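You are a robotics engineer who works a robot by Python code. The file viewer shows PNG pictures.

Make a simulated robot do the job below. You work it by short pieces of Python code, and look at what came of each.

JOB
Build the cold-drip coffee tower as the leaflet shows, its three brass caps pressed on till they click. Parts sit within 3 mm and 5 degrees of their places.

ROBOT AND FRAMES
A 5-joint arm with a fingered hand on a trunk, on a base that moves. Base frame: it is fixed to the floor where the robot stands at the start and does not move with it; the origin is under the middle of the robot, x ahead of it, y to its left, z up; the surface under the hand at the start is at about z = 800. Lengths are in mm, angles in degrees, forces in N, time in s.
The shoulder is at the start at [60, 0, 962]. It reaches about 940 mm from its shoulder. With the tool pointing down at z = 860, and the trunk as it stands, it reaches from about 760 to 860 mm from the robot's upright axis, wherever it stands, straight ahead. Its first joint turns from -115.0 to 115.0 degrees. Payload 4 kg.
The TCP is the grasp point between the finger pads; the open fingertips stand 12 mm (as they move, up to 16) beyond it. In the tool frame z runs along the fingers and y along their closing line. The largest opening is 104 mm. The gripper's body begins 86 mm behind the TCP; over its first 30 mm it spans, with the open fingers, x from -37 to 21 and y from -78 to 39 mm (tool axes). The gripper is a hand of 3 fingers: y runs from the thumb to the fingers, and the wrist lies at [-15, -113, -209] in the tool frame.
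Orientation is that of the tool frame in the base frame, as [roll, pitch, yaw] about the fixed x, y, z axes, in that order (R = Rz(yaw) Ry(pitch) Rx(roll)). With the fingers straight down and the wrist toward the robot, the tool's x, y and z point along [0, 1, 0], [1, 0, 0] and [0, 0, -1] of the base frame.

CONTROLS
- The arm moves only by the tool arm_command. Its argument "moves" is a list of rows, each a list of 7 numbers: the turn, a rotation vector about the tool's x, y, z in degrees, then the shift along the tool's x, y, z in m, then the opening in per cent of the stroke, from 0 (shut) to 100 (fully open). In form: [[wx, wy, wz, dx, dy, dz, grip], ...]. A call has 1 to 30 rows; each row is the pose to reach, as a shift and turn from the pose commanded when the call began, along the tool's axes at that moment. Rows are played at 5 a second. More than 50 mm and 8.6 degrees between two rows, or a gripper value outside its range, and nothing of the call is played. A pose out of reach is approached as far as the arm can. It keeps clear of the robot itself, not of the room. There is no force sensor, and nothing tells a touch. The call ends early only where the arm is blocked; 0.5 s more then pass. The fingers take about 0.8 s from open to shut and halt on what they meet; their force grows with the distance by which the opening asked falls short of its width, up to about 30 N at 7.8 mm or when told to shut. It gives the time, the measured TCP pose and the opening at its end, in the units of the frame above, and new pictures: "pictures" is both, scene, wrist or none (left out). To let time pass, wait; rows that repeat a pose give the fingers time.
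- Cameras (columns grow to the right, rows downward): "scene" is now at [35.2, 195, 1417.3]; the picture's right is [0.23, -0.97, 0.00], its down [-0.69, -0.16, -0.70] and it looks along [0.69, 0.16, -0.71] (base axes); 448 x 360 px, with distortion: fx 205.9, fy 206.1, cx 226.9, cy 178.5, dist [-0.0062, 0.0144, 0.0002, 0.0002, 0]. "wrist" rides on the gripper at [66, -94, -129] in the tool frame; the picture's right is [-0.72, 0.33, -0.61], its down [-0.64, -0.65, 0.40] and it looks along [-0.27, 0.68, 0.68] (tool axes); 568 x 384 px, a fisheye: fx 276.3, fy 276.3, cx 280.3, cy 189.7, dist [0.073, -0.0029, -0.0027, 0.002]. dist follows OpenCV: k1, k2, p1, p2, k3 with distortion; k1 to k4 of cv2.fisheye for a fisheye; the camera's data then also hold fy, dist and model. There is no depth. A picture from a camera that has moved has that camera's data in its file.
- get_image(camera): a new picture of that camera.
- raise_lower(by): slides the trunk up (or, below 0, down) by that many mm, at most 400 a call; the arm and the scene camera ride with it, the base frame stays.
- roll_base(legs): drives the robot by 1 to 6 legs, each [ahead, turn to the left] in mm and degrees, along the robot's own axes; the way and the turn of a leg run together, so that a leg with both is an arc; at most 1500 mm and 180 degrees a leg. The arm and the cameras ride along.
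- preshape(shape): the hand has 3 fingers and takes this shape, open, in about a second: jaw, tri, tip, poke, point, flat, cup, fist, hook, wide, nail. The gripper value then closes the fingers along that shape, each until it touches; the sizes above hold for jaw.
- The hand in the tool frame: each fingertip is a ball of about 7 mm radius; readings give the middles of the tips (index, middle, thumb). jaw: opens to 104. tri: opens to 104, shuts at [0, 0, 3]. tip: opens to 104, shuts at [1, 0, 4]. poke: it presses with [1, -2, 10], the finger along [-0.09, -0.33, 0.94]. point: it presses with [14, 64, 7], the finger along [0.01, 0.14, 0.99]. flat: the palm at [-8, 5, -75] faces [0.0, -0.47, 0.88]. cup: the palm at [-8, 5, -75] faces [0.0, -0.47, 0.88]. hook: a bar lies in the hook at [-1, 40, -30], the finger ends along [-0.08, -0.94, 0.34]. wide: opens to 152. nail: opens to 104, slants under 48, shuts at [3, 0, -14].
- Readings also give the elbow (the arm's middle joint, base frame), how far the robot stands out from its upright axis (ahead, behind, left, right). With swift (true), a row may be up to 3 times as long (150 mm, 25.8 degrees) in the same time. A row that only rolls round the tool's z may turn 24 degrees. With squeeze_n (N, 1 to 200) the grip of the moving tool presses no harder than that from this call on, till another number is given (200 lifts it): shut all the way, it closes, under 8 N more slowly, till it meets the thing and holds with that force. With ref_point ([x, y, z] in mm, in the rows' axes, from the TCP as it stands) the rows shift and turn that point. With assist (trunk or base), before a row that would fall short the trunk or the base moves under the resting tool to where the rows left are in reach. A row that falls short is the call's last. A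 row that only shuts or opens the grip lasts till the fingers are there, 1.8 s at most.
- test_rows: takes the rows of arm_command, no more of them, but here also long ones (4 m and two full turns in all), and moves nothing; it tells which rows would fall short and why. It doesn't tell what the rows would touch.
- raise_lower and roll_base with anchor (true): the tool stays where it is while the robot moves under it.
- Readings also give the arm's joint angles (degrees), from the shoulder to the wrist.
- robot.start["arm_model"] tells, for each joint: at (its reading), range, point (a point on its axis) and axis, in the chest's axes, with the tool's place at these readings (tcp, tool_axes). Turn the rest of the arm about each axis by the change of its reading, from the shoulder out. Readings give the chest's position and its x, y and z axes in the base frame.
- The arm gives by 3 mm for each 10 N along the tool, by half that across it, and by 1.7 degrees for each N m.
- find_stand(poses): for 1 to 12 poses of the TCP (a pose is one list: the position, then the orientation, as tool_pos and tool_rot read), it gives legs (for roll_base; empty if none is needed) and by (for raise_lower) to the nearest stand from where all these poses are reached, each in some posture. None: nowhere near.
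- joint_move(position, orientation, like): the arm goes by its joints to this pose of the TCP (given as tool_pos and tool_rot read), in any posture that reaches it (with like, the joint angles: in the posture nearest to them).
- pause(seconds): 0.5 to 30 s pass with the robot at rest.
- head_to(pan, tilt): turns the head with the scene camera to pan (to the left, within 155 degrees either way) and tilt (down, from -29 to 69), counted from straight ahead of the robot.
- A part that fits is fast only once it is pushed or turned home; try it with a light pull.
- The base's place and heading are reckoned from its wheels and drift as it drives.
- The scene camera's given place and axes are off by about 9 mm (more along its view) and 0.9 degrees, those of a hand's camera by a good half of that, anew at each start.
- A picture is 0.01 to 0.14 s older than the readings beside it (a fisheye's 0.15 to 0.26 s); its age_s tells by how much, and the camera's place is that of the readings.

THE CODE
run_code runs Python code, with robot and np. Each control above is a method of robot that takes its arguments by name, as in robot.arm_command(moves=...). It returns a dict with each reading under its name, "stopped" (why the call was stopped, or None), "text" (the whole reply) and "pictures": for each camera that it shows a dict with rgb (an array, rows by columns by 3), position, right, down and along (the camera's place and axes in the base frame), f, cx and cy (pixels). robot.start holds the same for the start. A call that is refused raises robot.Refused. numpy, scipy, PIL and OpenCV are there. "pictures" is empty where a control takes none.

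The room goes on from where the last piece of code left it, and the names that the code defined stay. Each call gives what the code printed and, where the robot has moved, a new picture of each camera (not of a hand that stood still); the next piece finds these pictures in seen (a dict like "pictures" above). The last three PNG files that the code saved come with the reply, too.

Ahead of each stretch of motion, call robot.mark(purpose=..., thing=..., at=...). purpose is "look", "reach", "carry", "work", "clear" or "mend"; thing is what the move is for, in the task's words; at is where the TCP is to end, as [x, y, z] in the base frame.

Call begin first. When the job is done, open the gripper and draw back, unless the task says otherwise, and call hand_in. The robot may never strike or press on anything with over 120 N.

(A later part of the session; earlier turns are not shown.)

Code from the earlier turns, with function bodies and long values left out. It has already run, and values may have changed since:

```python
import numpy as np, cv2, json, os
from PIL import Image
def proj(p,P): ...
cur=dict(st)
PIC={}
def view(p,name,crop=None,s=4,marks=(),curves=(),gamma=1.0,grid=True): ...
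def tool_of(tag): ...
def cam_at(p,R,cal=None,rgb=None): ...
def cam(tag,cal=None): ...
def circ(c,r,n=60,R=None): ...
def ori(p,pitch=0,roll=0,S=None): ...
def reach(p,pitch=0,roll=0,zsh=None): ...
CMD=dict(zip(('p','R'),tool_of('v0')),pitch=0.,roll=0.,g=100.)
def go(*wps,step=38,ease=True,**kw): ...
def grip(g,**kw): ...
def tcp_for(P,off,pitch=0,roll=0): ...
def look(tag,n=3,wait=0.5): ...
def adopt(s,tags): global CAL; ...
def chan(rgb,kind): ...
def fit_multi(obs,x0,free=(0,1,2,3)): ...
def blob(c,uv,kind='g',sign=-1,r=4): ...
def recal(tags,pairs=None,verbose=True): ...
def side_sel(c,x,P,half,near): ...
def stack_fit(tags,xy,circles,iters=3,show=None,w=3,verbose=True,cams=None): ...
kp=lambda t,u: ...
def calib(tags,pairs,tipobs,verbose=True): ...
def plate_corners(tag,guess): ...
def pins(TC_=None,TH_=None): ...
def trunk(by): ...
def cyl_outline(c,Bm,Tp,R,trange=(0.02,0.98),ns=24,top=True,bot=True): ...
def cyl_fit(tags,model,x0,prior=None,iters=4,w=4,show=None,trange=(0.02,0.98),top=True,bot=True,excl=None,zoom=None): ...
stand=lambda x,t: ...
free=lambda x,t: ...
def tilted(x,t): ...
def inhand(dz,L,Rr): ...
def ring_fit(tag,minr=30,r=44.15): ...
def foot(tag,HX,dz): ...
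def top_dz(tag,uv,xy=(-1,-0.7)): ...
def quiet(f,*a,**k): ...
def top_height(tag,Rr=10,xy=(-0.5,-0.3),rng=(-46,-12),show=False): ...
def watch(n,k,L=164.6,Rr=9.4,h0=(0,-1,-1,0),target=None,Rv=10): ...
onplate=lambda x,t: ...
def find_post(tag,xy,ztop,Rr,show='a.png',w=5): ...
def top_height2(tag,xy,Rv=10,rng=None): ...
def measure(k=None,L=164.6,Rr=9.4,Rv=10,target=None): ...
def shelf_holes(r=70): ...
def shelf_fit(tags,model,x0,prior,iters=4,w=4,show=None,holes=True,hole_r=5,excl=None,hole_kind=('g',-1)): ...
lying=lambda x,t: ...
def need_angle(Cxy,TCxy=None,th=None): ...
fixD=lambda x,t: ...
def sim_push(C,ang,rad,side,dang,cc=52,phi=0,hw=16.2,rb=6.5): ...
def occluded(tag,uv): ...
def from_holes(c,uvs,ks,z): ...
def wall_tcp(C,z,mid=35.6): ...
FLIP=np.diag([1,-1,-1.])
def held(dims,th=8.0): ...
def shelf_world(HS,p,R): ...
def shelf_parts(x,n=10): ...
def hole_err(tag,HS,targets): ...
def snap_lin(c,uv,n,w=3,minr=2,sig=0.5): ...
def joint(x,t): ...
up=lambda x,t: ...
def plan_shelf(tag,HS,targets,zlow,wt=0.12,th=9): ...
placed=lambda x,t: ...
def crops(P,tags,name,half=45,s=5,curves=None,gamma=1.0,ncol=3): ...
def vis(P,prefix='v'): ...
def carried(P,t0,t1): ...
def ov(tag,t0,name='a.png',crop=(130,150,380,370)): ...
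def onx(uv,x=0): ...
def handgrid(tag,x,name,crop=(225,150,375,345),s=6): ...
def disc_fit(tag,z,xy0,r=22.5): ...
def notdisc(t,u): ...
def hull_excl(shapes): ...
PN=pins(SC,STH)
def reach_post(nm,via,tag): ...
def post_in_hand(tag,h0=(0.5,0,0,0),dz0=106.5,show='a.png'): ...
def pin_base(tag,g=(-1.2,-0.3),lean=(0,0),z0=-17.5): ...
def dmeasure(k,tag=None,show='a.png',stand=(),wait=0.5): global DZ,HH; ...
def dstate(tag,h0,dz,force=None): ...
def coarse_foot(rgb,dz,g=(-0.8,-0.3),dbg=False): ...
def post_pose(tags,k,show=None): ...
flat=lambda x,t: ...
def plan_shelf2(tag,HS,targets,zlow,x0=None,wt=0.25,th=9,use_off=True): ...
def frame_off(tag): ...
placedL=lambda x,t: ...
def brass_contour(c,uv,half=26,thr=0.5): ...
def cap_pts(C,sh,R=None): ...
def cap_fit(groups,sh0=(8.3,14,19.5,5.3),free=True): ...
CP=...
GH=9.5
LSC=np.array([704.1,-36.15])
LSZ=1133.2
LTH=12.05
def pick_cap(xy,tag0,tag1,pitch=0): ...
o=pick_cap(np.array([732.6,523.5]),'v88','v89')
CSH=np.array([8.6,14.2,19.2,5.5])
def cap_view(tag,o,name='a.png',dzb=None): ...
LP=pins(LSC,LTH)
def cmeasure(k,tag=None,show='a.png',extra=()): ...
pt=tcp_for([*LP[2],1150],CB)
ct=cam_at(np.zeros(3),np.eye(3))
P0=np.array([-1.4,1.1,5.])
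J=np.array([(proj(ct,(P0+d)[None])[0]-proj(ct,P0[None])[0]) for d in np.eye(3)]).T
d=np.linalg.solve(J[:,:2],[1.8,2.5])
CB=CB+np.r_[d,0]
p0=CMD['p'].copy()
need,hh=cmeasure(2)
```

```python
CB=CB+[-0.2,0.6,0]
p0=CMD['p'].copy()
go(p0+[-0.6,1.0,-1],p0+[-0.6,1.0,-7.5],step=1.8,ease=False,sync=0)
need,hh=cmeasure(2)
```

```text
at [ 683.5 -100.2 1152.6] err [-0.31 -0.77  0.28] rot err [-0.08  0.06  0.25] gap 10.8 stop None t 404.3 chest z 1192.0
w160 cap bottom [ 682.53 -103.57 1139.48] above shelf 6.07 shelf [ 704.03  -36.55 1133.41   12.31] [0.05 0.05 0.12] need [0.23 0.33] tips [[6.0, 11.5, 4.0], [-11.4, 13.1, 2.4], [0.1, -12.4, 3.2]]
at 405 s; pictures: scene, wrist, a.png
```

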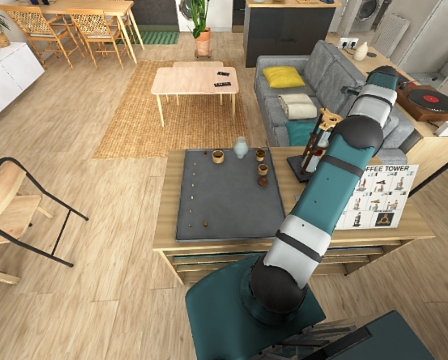

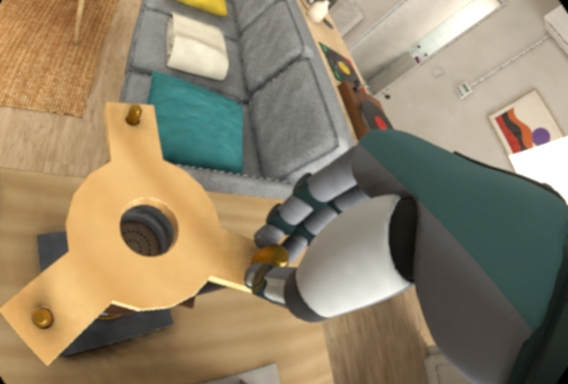

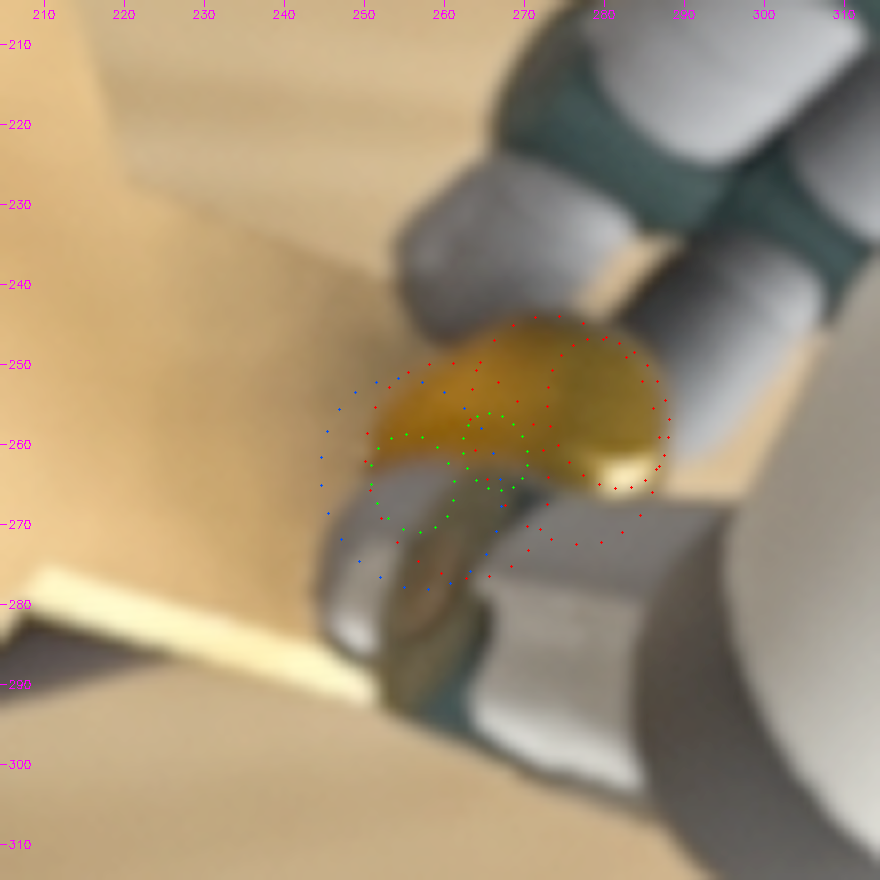

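```python
robot.mark(purpose='work',thing='brass cap',at=(CMD['p']+[0,0,-7]).tolist())
p0=CMD['p'].copy()
go(p0+[0,0,-6.5],step=1.7,ease=False,sync=0)
go(p0+[0,0,-11],step=1.5,ease=False,sync=0)
need,hh=cmeasure(2)
```

```text
at [ 684.   -99.8 1146.3] err [ 0.19 -0.37  0.48] rot err [-0.14 -0.02  0.25] gap 10.0 stop None t 406.0 chest z 1192.1
at [ 682.9  -99.1 1146. ] err [-0.91  0.33  4.68] rot err [-0.18 -0.24  0.05] gap 11.1 stop None t 407.1 chest z 1191.8
w161 cap bottom [ 681.5  -102.27 1132.45] above shelf -0.39 shelf [ 703.98  -36.37 1132.84   11.82] [0.05 0.05 0.11] need [ 0.64 -0.61] tips [[6.0, 11.5, 4.0], [-11.0, 13.1, 3.3], [0.4, -12.2, 2.7]]
at 408 s; pictures: scene, wrist, a.png
```

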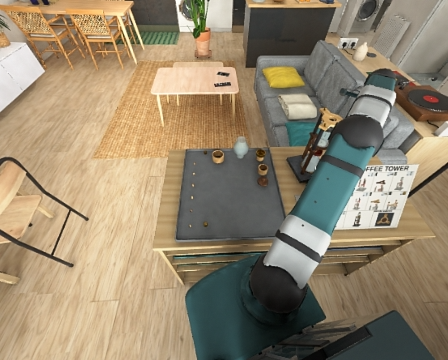

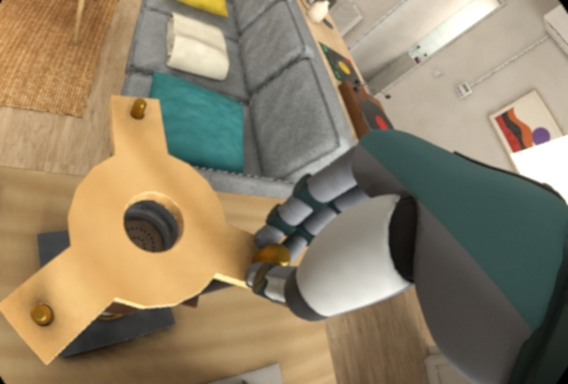

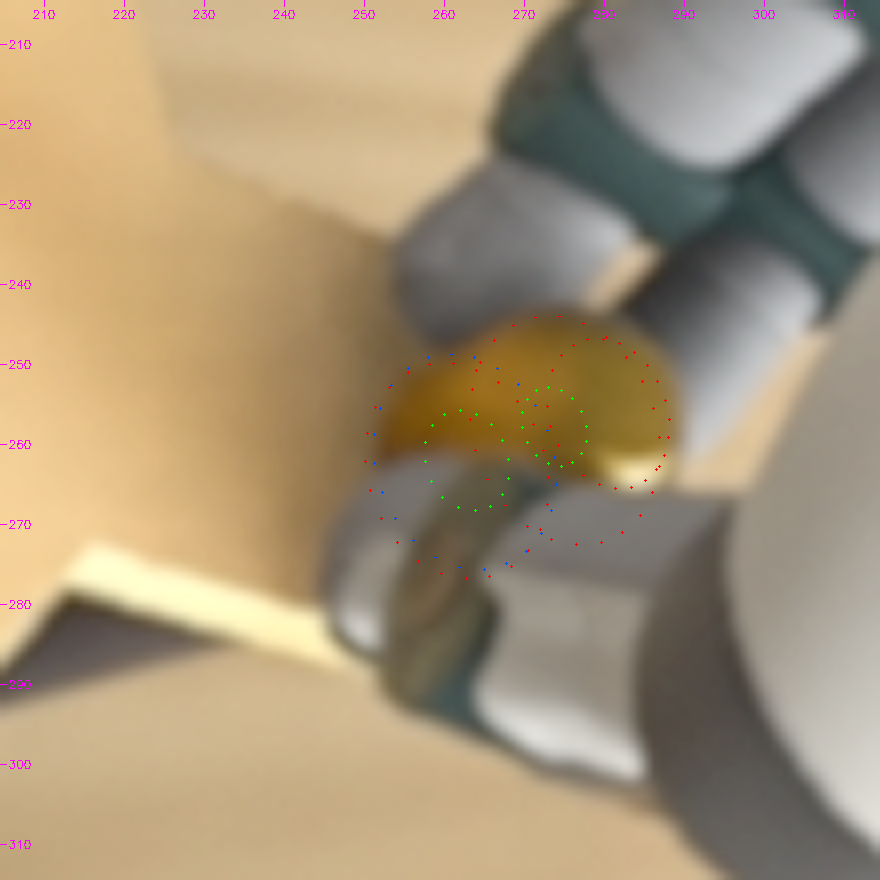

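```python
p1=CMD['p'].copy()
go(p1+[0,0,8.0],step=2,ease=False,sync=0)
tag=f'w{len(PIC)}'; look(tag,n=3)
def shelf_free(tag):
    p,R=tool_of(tag); sh=[cap_pts(p+R@CB,CSH,R@FLIP)]+[cap_pts(np.r_[LP[j],LSZ],CSH) for j in range(3)]
    x=quiet(shelf_fit,[tag],placedL,[*LSC,LSZ,LTH,0,0],np.array([2,2,3,0.5,3,3]),holes=False,excl=hull_excl(sh),w=3)
    C,Rw=placedL(x,tag)[:2]; H=C+shelf_holes(70.1)@Rw.T; print(tag,'TCP',p.round(2),'shelf',x.round(2),'hole z',H[:,2].round(2),'sd',shelf_fit.sd.round(2)); return x
for t in ['w159','w160','w161',tag]: shelf_free(t)
def pair(tags,name='a.png',crop=(205,205,315,315),s=8):
    ims=[view(cam_at(np.zeros(3),np.eye(3),rgb=PIC[t]['wrist']['rgb']),None,crop,s,gamma=0.8) for t in tags]; Image.fromarray(np.hstack(ims)).save(name)
pair(['w161',tag])
```

```text
at [ 684.1  -99.3 1148.6] err [ 0.29  0.13 -0.72] rot err [-0.16  0.12  0.15] gap 9.6 stop None t 409.0 chest z 1192.6
w159 TCP [ 684.33 -101.17 1159.32] shelf [ 703.88  -36.58 1132.35   12.19    0.38   -0.22] hole z [1132.71 1132.51 1131.82] sd [0.06 0.08 0.14 0.05 0.28 0.2 ]
w160 TCP [ 683.65 -100.22 1152.87] shelf [ 704.03  -36.53 1133.39   12.35    0.14   -0.21] hole z [1133.67 1133.34 1133.15] sd [0.06 0.07 0.14 0.05 0.26 0.19]
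w161 TCP [ 682.57  -98.89 1145.84] shelf [ 703.96  -36.35 1132.61   11.8     0.06   -0.34] hole z [1133.03 1132.38 1132.42] sd [0.06 0.07 0.13 0.05 0.25 0.17]
w162 TCP [ 683.2   -99.9  1148.47] shelf [ 703.15  -36.07 1133.43   12.79   -1.08    0.21] hole z [1132.89 1132.64 1134.77] sd [0.06 0.07 0.14 0.05 0.26 0.18]
at 410 s; pictures: scene, wrist, a.png
```

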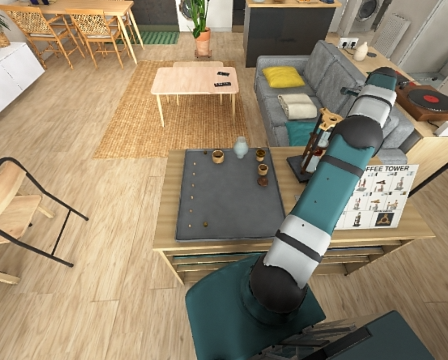

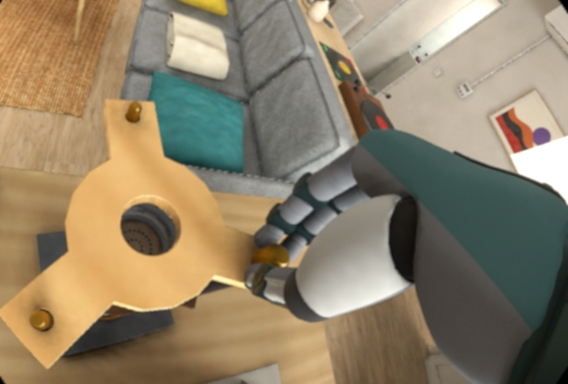

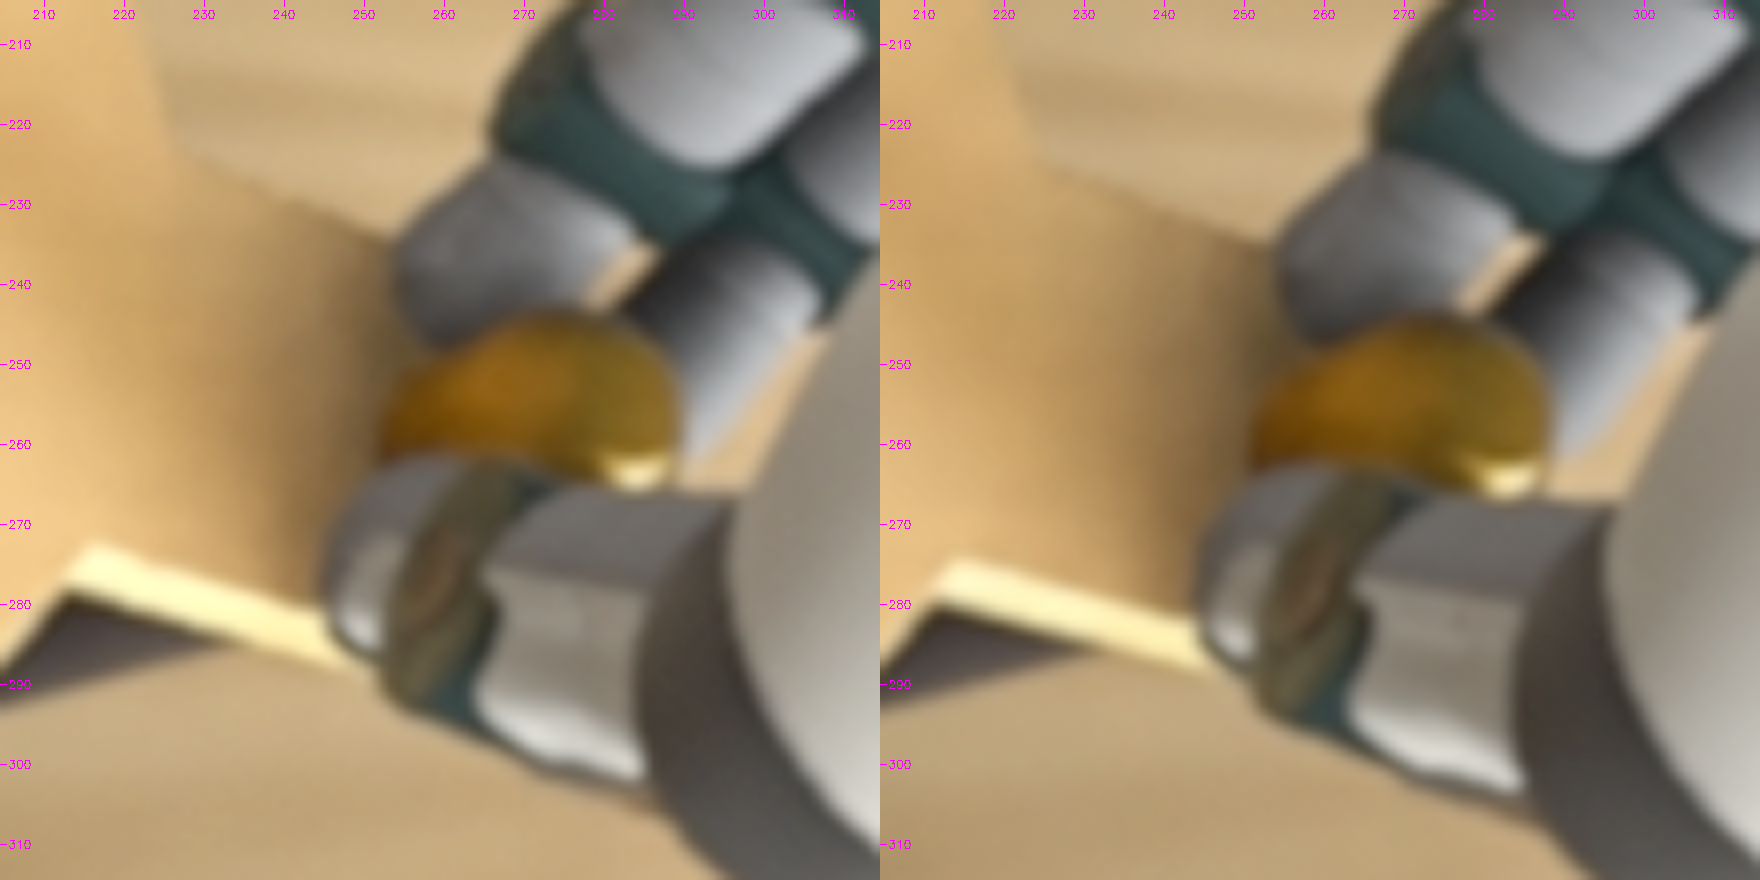

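```python
go(p1+[0,0,3],step=2.5,ease=False,sync=0)
go(p1+[0,0,-5],step=2,ease=False,sync=0,squeeze_n=22)
tag2=f'w{len(PIC)}'; look(tag2,n=3); shelf_free(tag2); print(cur['fingertips'])
pair(['w161',tag2])
```

```text
at [ 684.6 -100.  1144.9] err [ 0.79 -0.57  0.58] rot err [-0.22  0.04  0.15] gap 10.3 stop None t 410.2 chest z 1192.7
at [ 684.   -98.7 1145.3] err [0.19 0.73 8.98] rot err [-0.29 -0.4   0.05] gap 10.4 stop None t 411.6 chest z 1191.6
w163 TCP [ 683.98  -98.88 1145.75] shelf [ 704.54  -36.18 1132.66   12.27    0.08   -0.24] hole z [1132.97 1132.53 1132.48] sd [0.06 0.07 0.13 0.05 0.25 0.17]
[[6.0, 11.5, 4.0], [-10.8, 13.0, 3.0], [-0.6, -12.9, 3.0]]
at 412 s; pictures: scene, wrist, a.png
```

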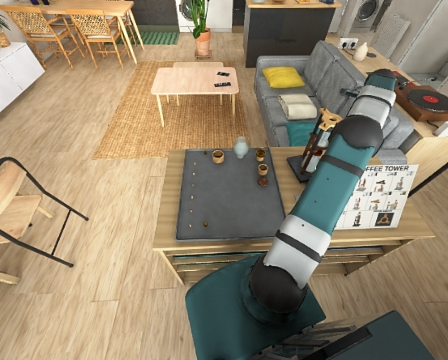

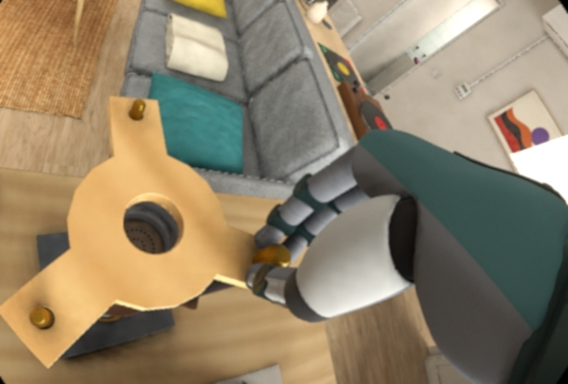

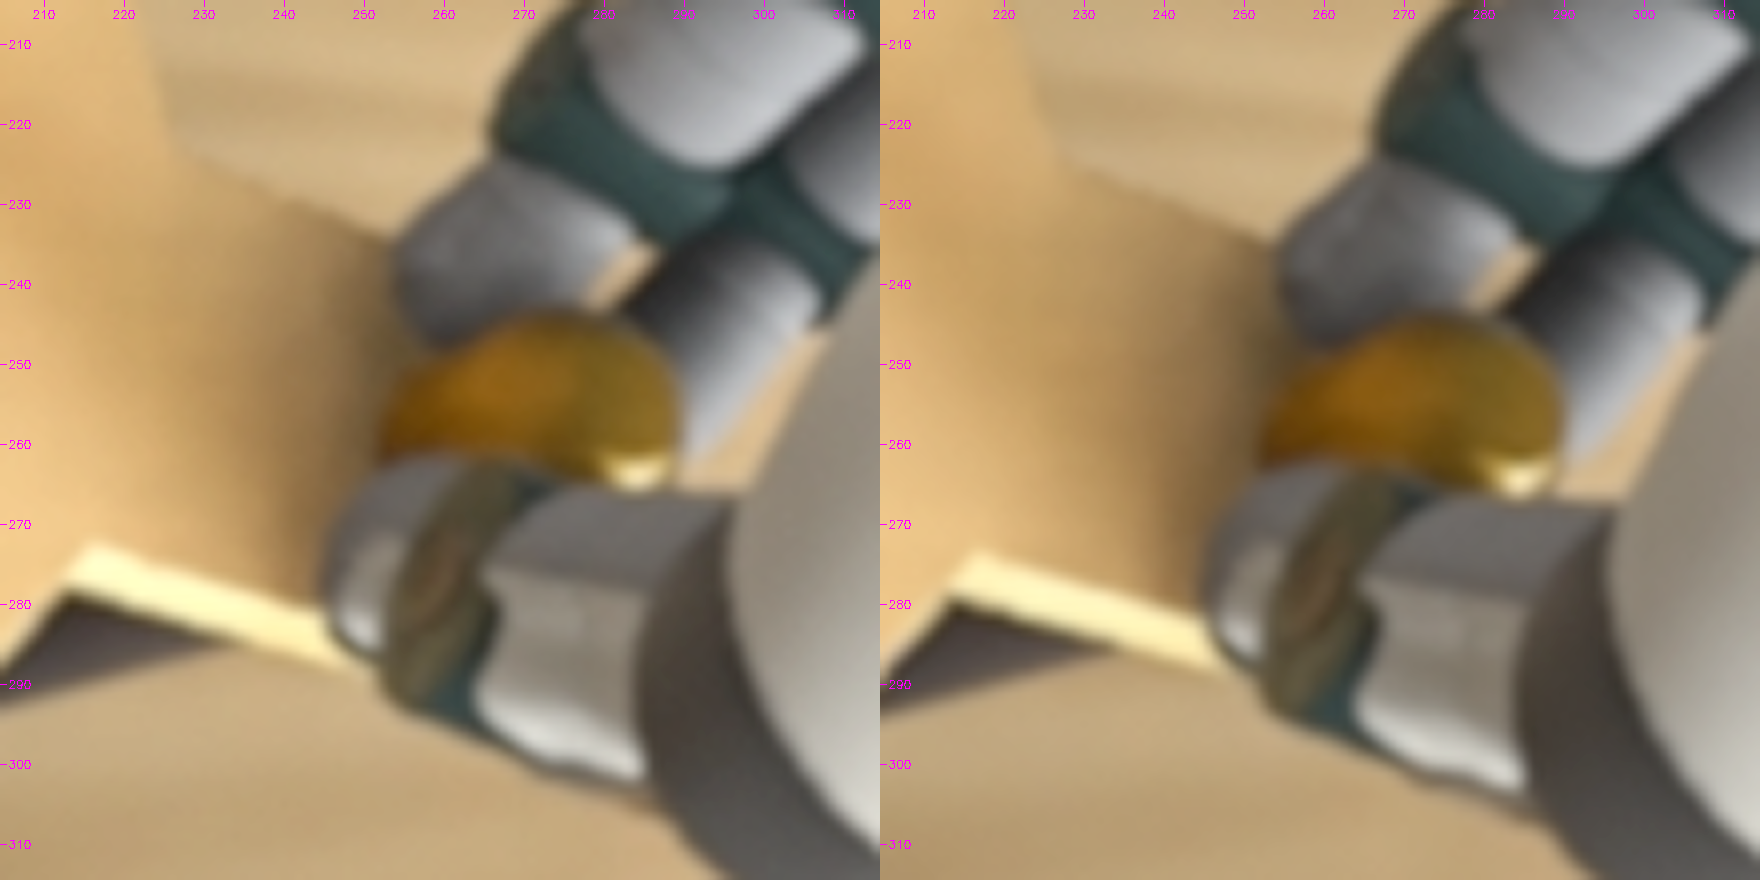

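```python
crops([850,545,815.],['v89','v88','v59','v54','v53','v44'],'a.png',half=50,s=6,gamma=0.7,curves=[np.array([[x_,y,z] for y in np.arange(500,600,4.)]) for x_,z in [(850,808.6),(860,808.6),(860,820),(870,820)]])
```

```text
at 412 s; pictures: a.png
```

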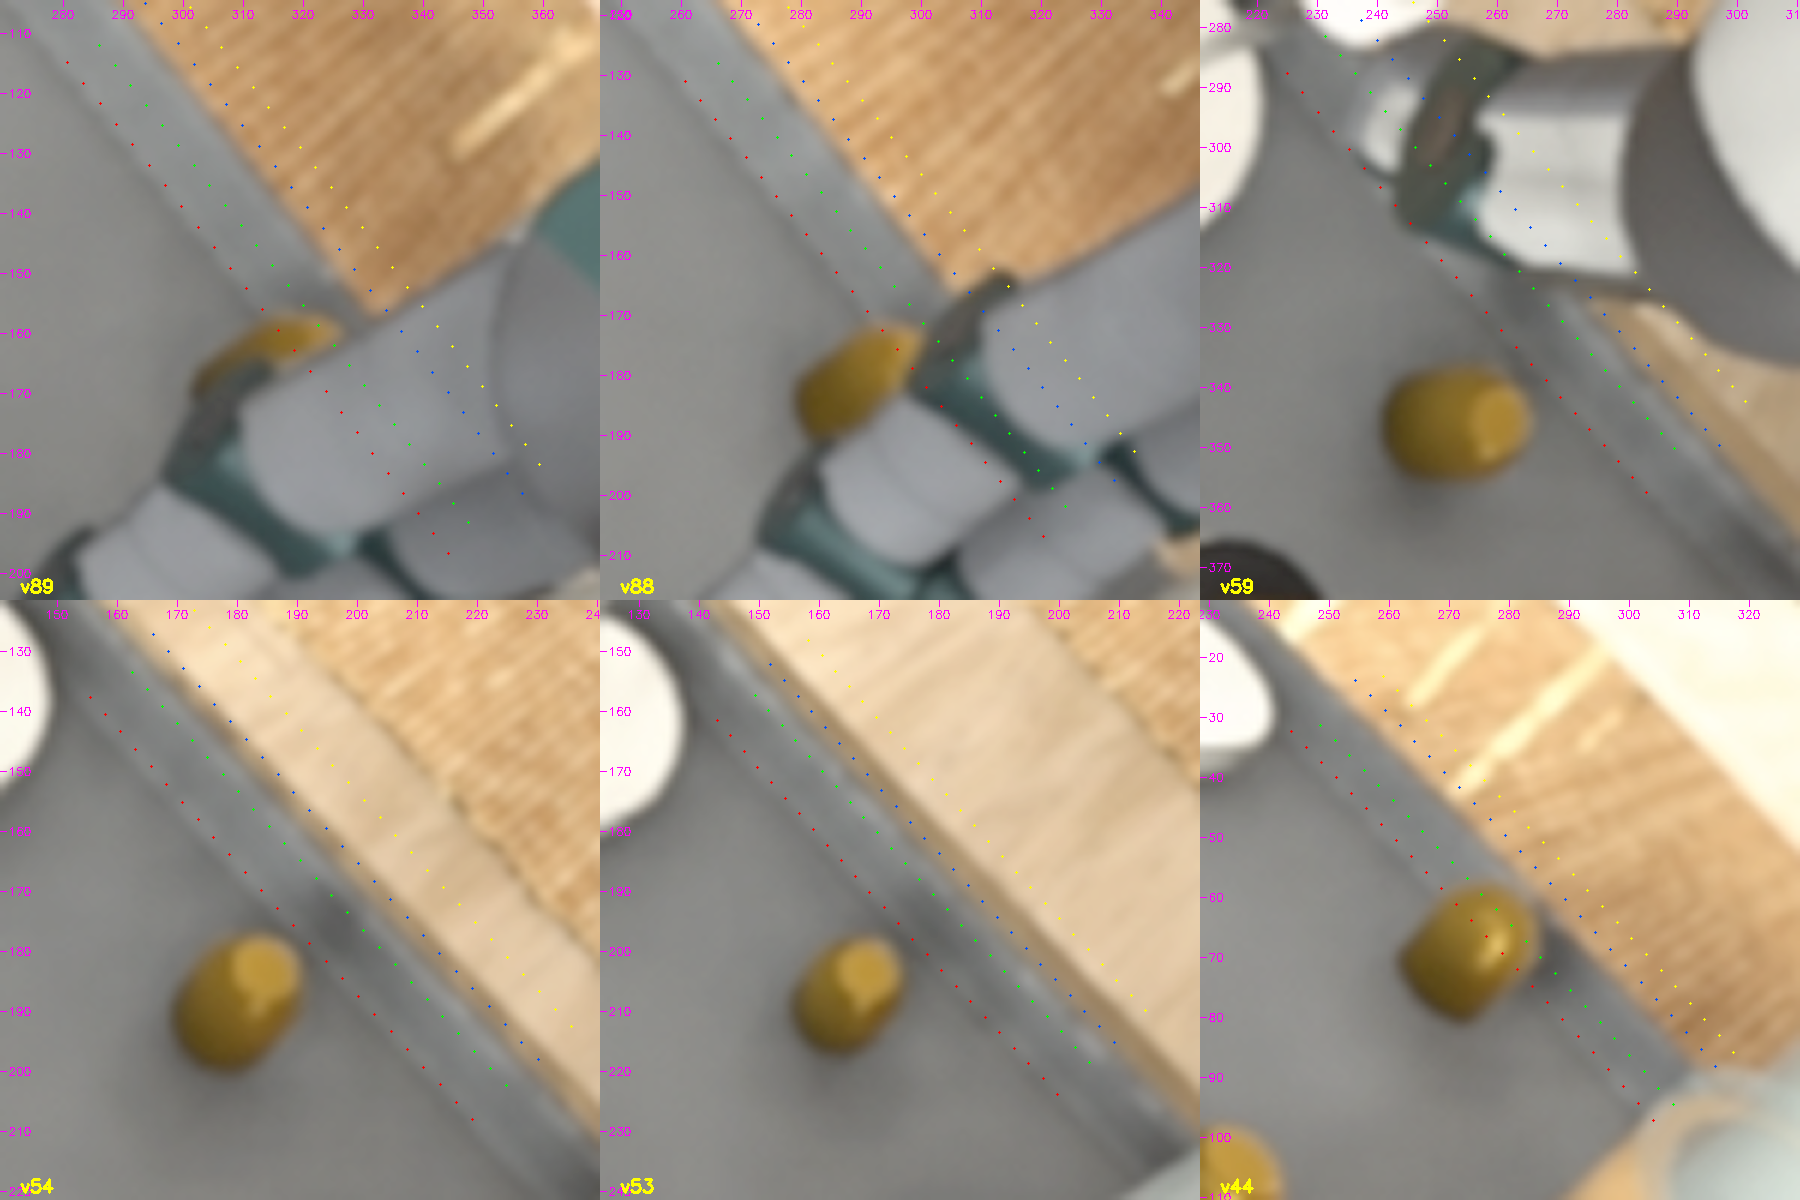

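```python
robot.mark(purpose='clear',thing='brass cap',at=(p1+[0,0,45]).tolist())
go(p1+[0,0,4.2],step=4,ease=False,sync=0)
grip(24,squeeze_n=200)
go(dict(p=p1+[0,0,48],g=24),sync=0.15)
c=look('v91'); x=shelf_free('v91')
view(c,'b.png',(190,220,290,320),8,gamma=0.8,curves=[proj(c,cap_pts(np.r_[pins(x[:2],x[3])[2],x[2]],CSH))])
ph=tcp_for([*CP[1],808.6+16.5],[-2.3,2.4,3.7],4)
robot.mark(purpose='reach',thing='brass cap',at=ph.tolist())
go(dict(p=[700,10,1200]),dict(p=[790,380,1060],g=20,pitch=3),dict(p=ph+[-5,-15,110],pitch=4),dict(p=ph+[0,0,22],g=18),sync=0.15)
c=look('v92')
cp,_=cap_fit([(CP[1],['v92'])],CSH,free=False); print(cur['fingertips'])
view(c,'a.png',(190,200,330,330),7,gamma=0.7,curves=[proj(c,cap_pts(np.r_[cp[0],808.6],CSH))]+[proj(c,np.array([[x_,y,z] for y in np.arange(500,600,4.)])) for x_,z in [(850,808.6),(854.8,820)]])
```

```text
at [ 683.9  -99.2 1145.6] err [0.09 0.23 0.08] rot err [-0.02  0.14  0.15] gap 10.0 stop None t 413.1 chest z 1192.0
gap 25.3 tips [[5.4, 20.1, 3.9], [-11.2, 18.6, 3.3], [0.5, -20.2, 3.8]] pos [683.7, -99.2, 1145.1] [-180.0, 0.1, 54.1] None
at [ 682.8 -100.1 1189.1] err [-1.01 -0.67 -0.22] rot err [-0.08  0.06  0.15] gap 25.2 stop None t 415.3 chest z 1192.1
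v91 TCP [ 683.03 -100.65 1189.38] shelf [ 703.28  -36.63 1132.76   12.25    0.23   -0.11] hole z [1132.95 1132.87 1132.45] sd [0.07 0.08 0.2  0.06 0.37 0.26]
at [825.1 541.1 849.7] err [-0.28  0.48 -0.92] rot err [ 0.02  0.32 -0.05] gap 20.1 stop None t 421.1 chest z 1192.1
[828.45 539.6    8.6   14.2   19.2    5.5 ] rms 2.66 ['v92']
[[5.8, 16.5, 3.6], [-10.7, 18.2, 4.0], [-0.1, -17.4, 3.0]]
at 422 s; pictures: scene, wrist, b.png, a.png
```

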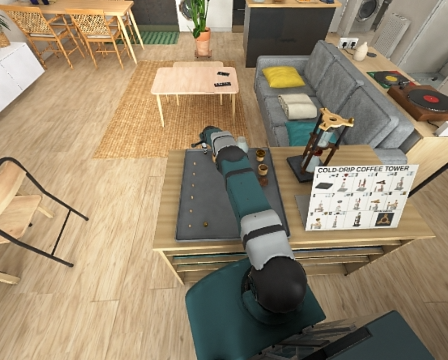

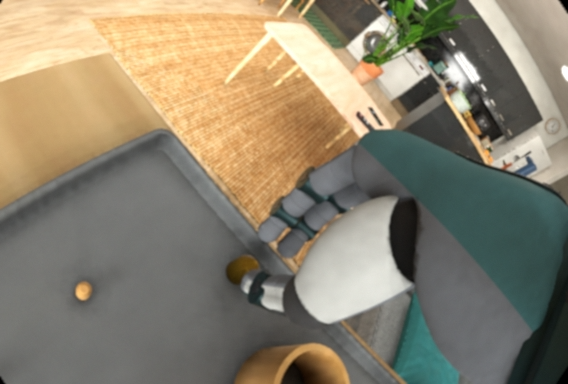

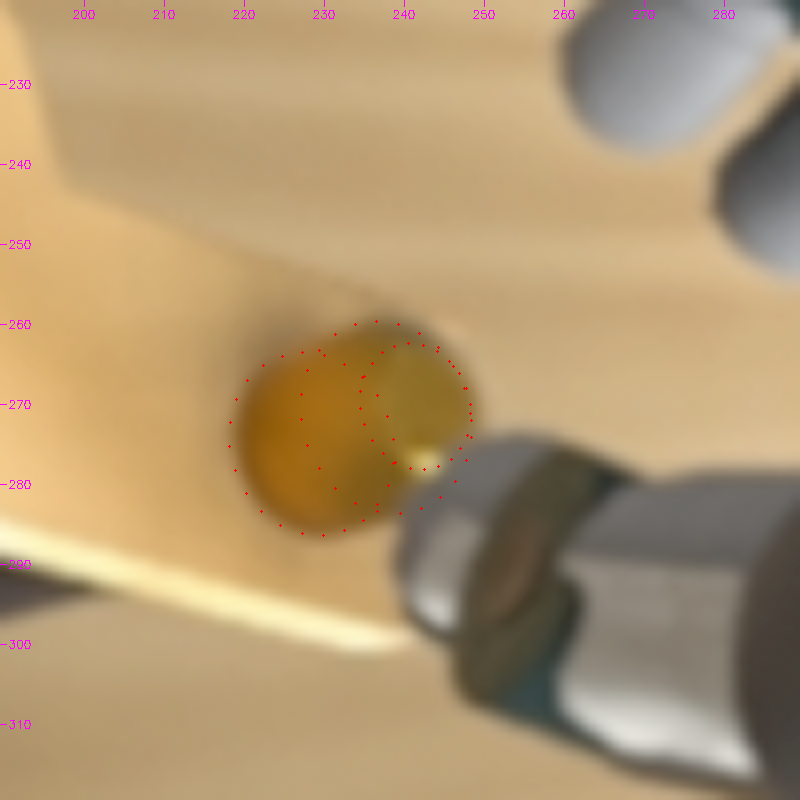

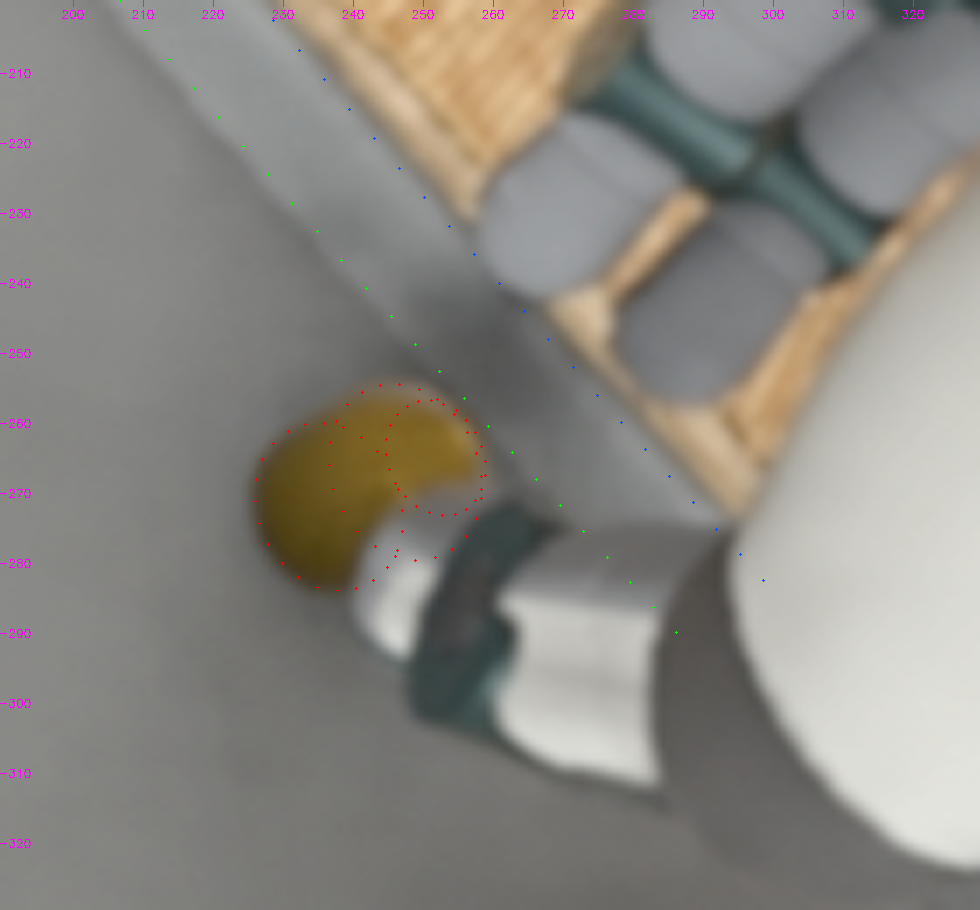

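```python
CP[1]=[828.7,539.3]
e=tool_of('v92')[0]-CMD['p']; print(e)
ph=tcp_for([*CP[1],808.6+16.3],[-2.0,2.8,3.7],4)-0.6*e
ty=ori(ph,0)[:,1]
go(ph,step=9,sync=0)
robot.mark(purpose='work',thing='brass cap',at=(ph-17*ty).tolist())
go(ph-17*ty+[0,0,-1],step=3.5,ease=False,sync=0)
c=look('v93')
est=CP[1]-15.5*ty[:2]
cp,_=cap_fit([(est,['v93'])],CSH,free=False); print(cur['fingertips']); p,R=tool_of('v93'); print((np.r_[cp[0],808.6+GH]-p)@R)
view(c,'a.png',(200,200,330,320),7,gamma=0.7,curves=[proj(c,cap_pts(np.r_[cp[0],808.6],CSH))]+[proj(c,np.array([[x_,y,z] for y in np.arange(500,600,4.)])) for x_,z in [(850,808.6),(854.8,820)]])
```

```text
[0.03 0.02 0.39]
at [827.5 540.  829.1] err [ 2.26 -0.5   0.94] rot err [ 0.17 -0.27 -0.05] gap 20.9 stop None t 423.0 chest z 1192.1
at [810.3 536.5 828.5] err [1.56 0.1  1.34] rot err [ 0.17 -0.27 -0.05] gap 20.9 stop None t 424.4 chest z 1192.1
[814.99 534.76   8.6   14.2   19.2    5.5 ] rms 2.08 ['v93']
[[5.8, 16.5, 3.6], [-10.7, 18.2, 4.0], [-0.1, -17.4, 3.0]]
[-1.97  3.75 10.79]
at 425 s; pictures: scene, wrist, a.png
```

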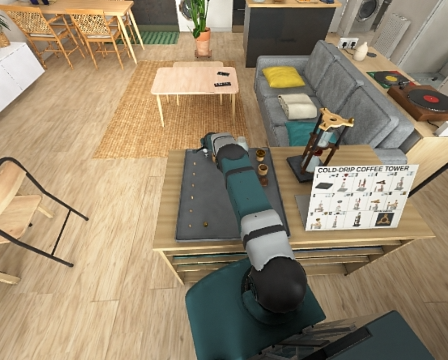

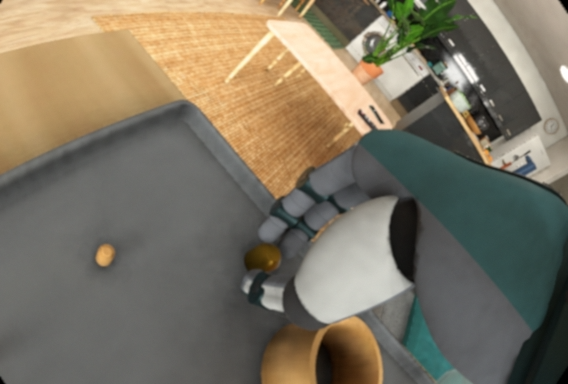

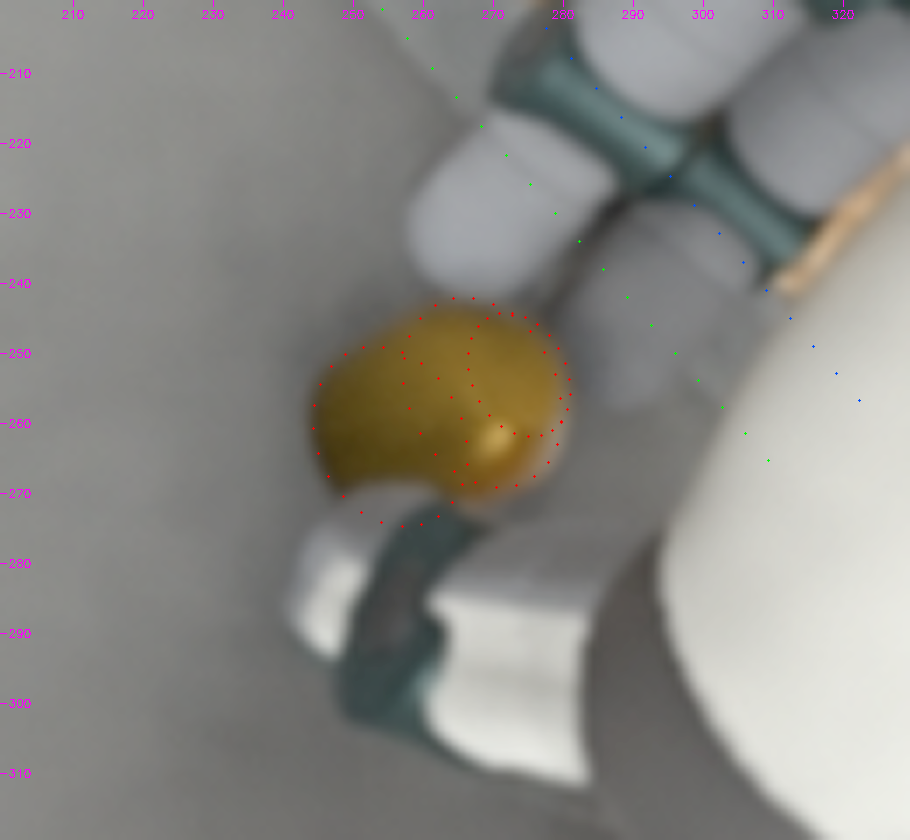

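```python
robot.mark(purpose='reach',thing='brass cap',at=[814,535,822])
tgt=tcp_for([*cp[0],808.6+GH],[-0.7,0.8,3.8],4); d=tgt-p; print(d)
p0=CMD['p'].copy()
go(p0+[d[0],d[1],-2],p0+d,step=3,ease=False,sync=0)
c=look('v94'); p,R=tool_of('v94'); cp,_=cap_fit([(cp[0],['v94'])],CSH,free=False); o=(np.r_[cp[0],808.6+GH]-p)@R; print(o)
CB=(np.r_[cp[0],808.6]-p)@R; RC=R.T.copy()
r=grip(9,squeeze_n=14)
robot.mark(purpose='carry',thing='brass cap',at=[*LP[0],1147])
p0=CMD['p'].copy()
go(p0+[-1,0,50],step=18,sync=0.15)
c=look('v95'); print(cur['fingertips'],CB)
def cap_view(tag,name='a.png'):
    ct=cam_at(np.zeros(3),np.eye(3),rgb=PIC[tag]['wrist']['rgb'])
    return view(ct,name,(225,210,315,300),9,gamma=0.7,curves=[proj(ct,cap_pts(CB,CSH,RC))])
cap_view('v95');
```

```text
[ 3.66 -0.39 -6.75]
at [812.  537.4 822.1] err [-0.4   1.4   1.69] rot err [ 0.02 -0.1   0.05] gap 20.9 stop None t 425.9 chest z 1192.1
[815.51 535.14   8.6   14.2   19.2    5.5 ] rms 2.14 ['v94']
[-1.65  1.72  4.44]
gap 13.8 tips [[6.7, 11.9, 2.4], [-11.7, 10.5, 3.7], [0.4, -10.4, 2.0]] pos [813.3, 535.0, 820.5] [175.9, 0.0, 103.9] None
at [812.8 536.3 871.3] err [1.4  0.3  0.89] rot err [ 0.07 -0.29  0.03] gap 12.7 stop None t 429.0 chest z 1192.1
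[[6.7, 11.9, 2.4], [-10.7, 10.5, 3.3], [-0.7, -12.0, 2.3]] [-1.65  1.03 13.91]
at 429 s; pictures: scene, wrist, a.png
```

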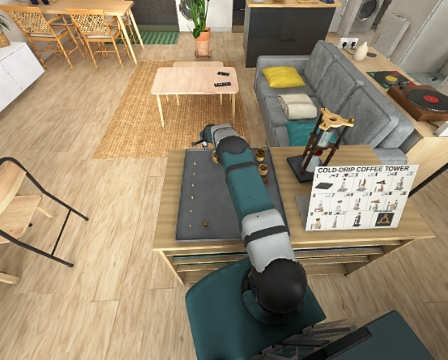

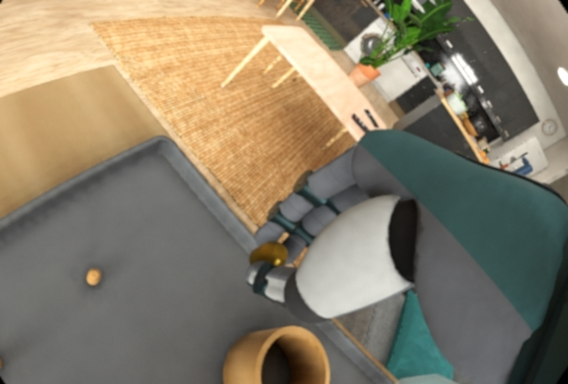

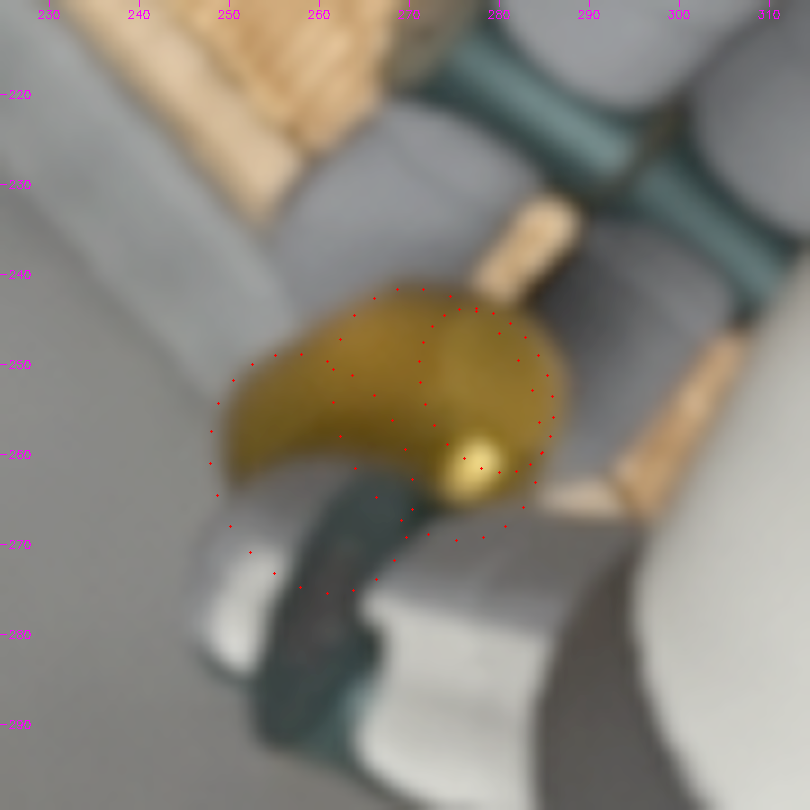

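```python
CB=np.array([-1.7,1.1,12.3])
def cmeasure(k,tag=None,show='a.png',extra=()):
    if tag is None: tag=f'w{len(PIC)}'; look(tag,n=2)
    c=cam(tag); p,R=tool_of(tag); b=p+R@CB
    sh=[cap_pts(b,CSH,R@RC)]+[cap_pts(np.r_[LP[j],LSZ],CSH) for j in range(3)]+list(extra)
    x=quiet(shelf_fit,[tag],placedL,[*LSC,LSZ,LTH,0,0],np.array([2,2,0.3,0.3,0.05,0.05]),holes=False,excl=hull_excl(sh),w=3)
    pin=pins(x[:2],x[3])[k]
    print(tag,'cap bottom',b.round(2),'above shelf',(b[2]-x[2]).round(2),'shelf',x[:4].round(2),shelf_fit.sd[:3].round(2),'need',(pin-b[:2]).round(2),'tips',cur['fingertips'])
    if show: view(c,show,(205,205,315,315),8,gamma=0.7,curves=[proj(c,cap_pts(b,CSH,R@RC)),proj(c,np.vstack([circ([*pin,x[2]],4,16),circ([*pin,x[2]+11.5],3,16)])),proj(c,circ([*pin,x[2]],CSH[0],24))])
    return pin-b[:2],b[2]-x[2]
LSZ=1132.8; LSC=np.array([703.9,-36.3]); LTH=12.15; LP=pins(LSC,LTH)
pt=tcp_for([*LP[0],1148.5],CB+[-0.7,0,0],4); print(pt,reach(pt,4),reach(pt+[0,30,35],4))
go([800,450,1000],[780,200,1170],pt+[2,50,32],pt+[0,4,12],pt,sync=0.15)
need,hh=cmeasure(0)
```

```text
[ 771.71  -18.53 1160.69] 687.105934326352 684.2298651894279
at [ 771.9  -20.  1162. ] err [ 0.19 -1.47  1.31] rot err [ 0.13  0.04 -0.15] gap 12.5 stop None t 434.1 chest z 1192.1
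w169 cap bottom [ 772.67  -22.52 1148.96] above shelf 15.91 shelf [ 703.82  -37.22 1133.05   12.42] [0.1  0.17 0.23] need [-0.49  0.35] tips [[6.7, 11.9, 2.4], [-10.7, 10.5, 3.3], [-0.3, -12.6, 1.9]]
at 435 s; pictures: scene, wrist, a.png
```

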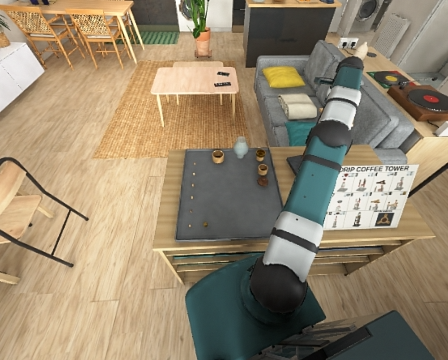

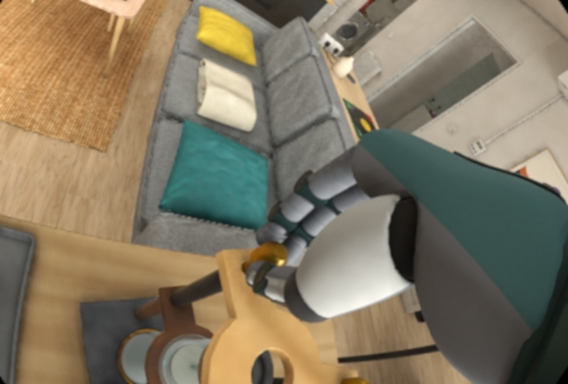

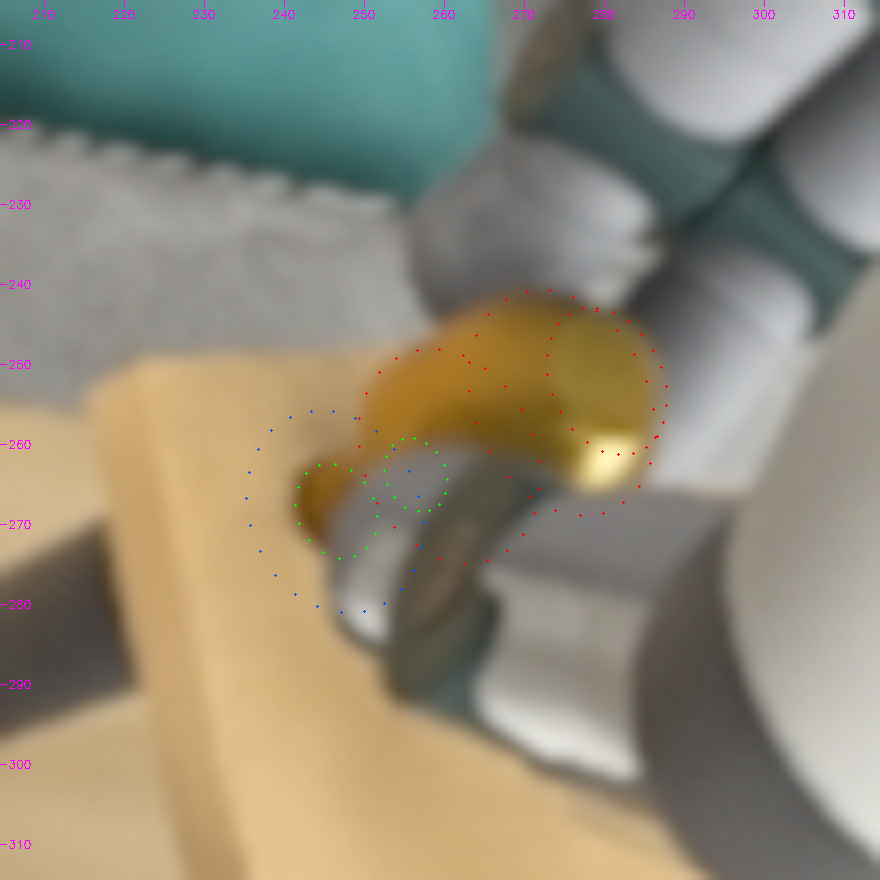

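```python
p0=CMD['p'].copy()
go(p0+[0,0.1,-10.5],step=2.1,ease=False,sync=0)
need,hh=cmeasure(0)
```

```text
at [ 771.4  -18.6 1151.2] err [-0.34  0.05  0.81] rot err [ 0.09  0.18 -0.05] gap 12.5 stop None t 436.2 chest z 1192.1
w170 cap bottom [ 772.41  -21.32 1139.1 ] above shelf 5.91 shelf [ 703.92  -36.33 1133.19   12.38] [0.1  0.17 0.22] need [-0.12 -0.  ] tips [[6.7, 11.9, 2.4], [-10.7, 10.5, 3.3], [-0.3, -12.6, 1.9]]
at 437 s; pictures: scene, wrist, a.png
```

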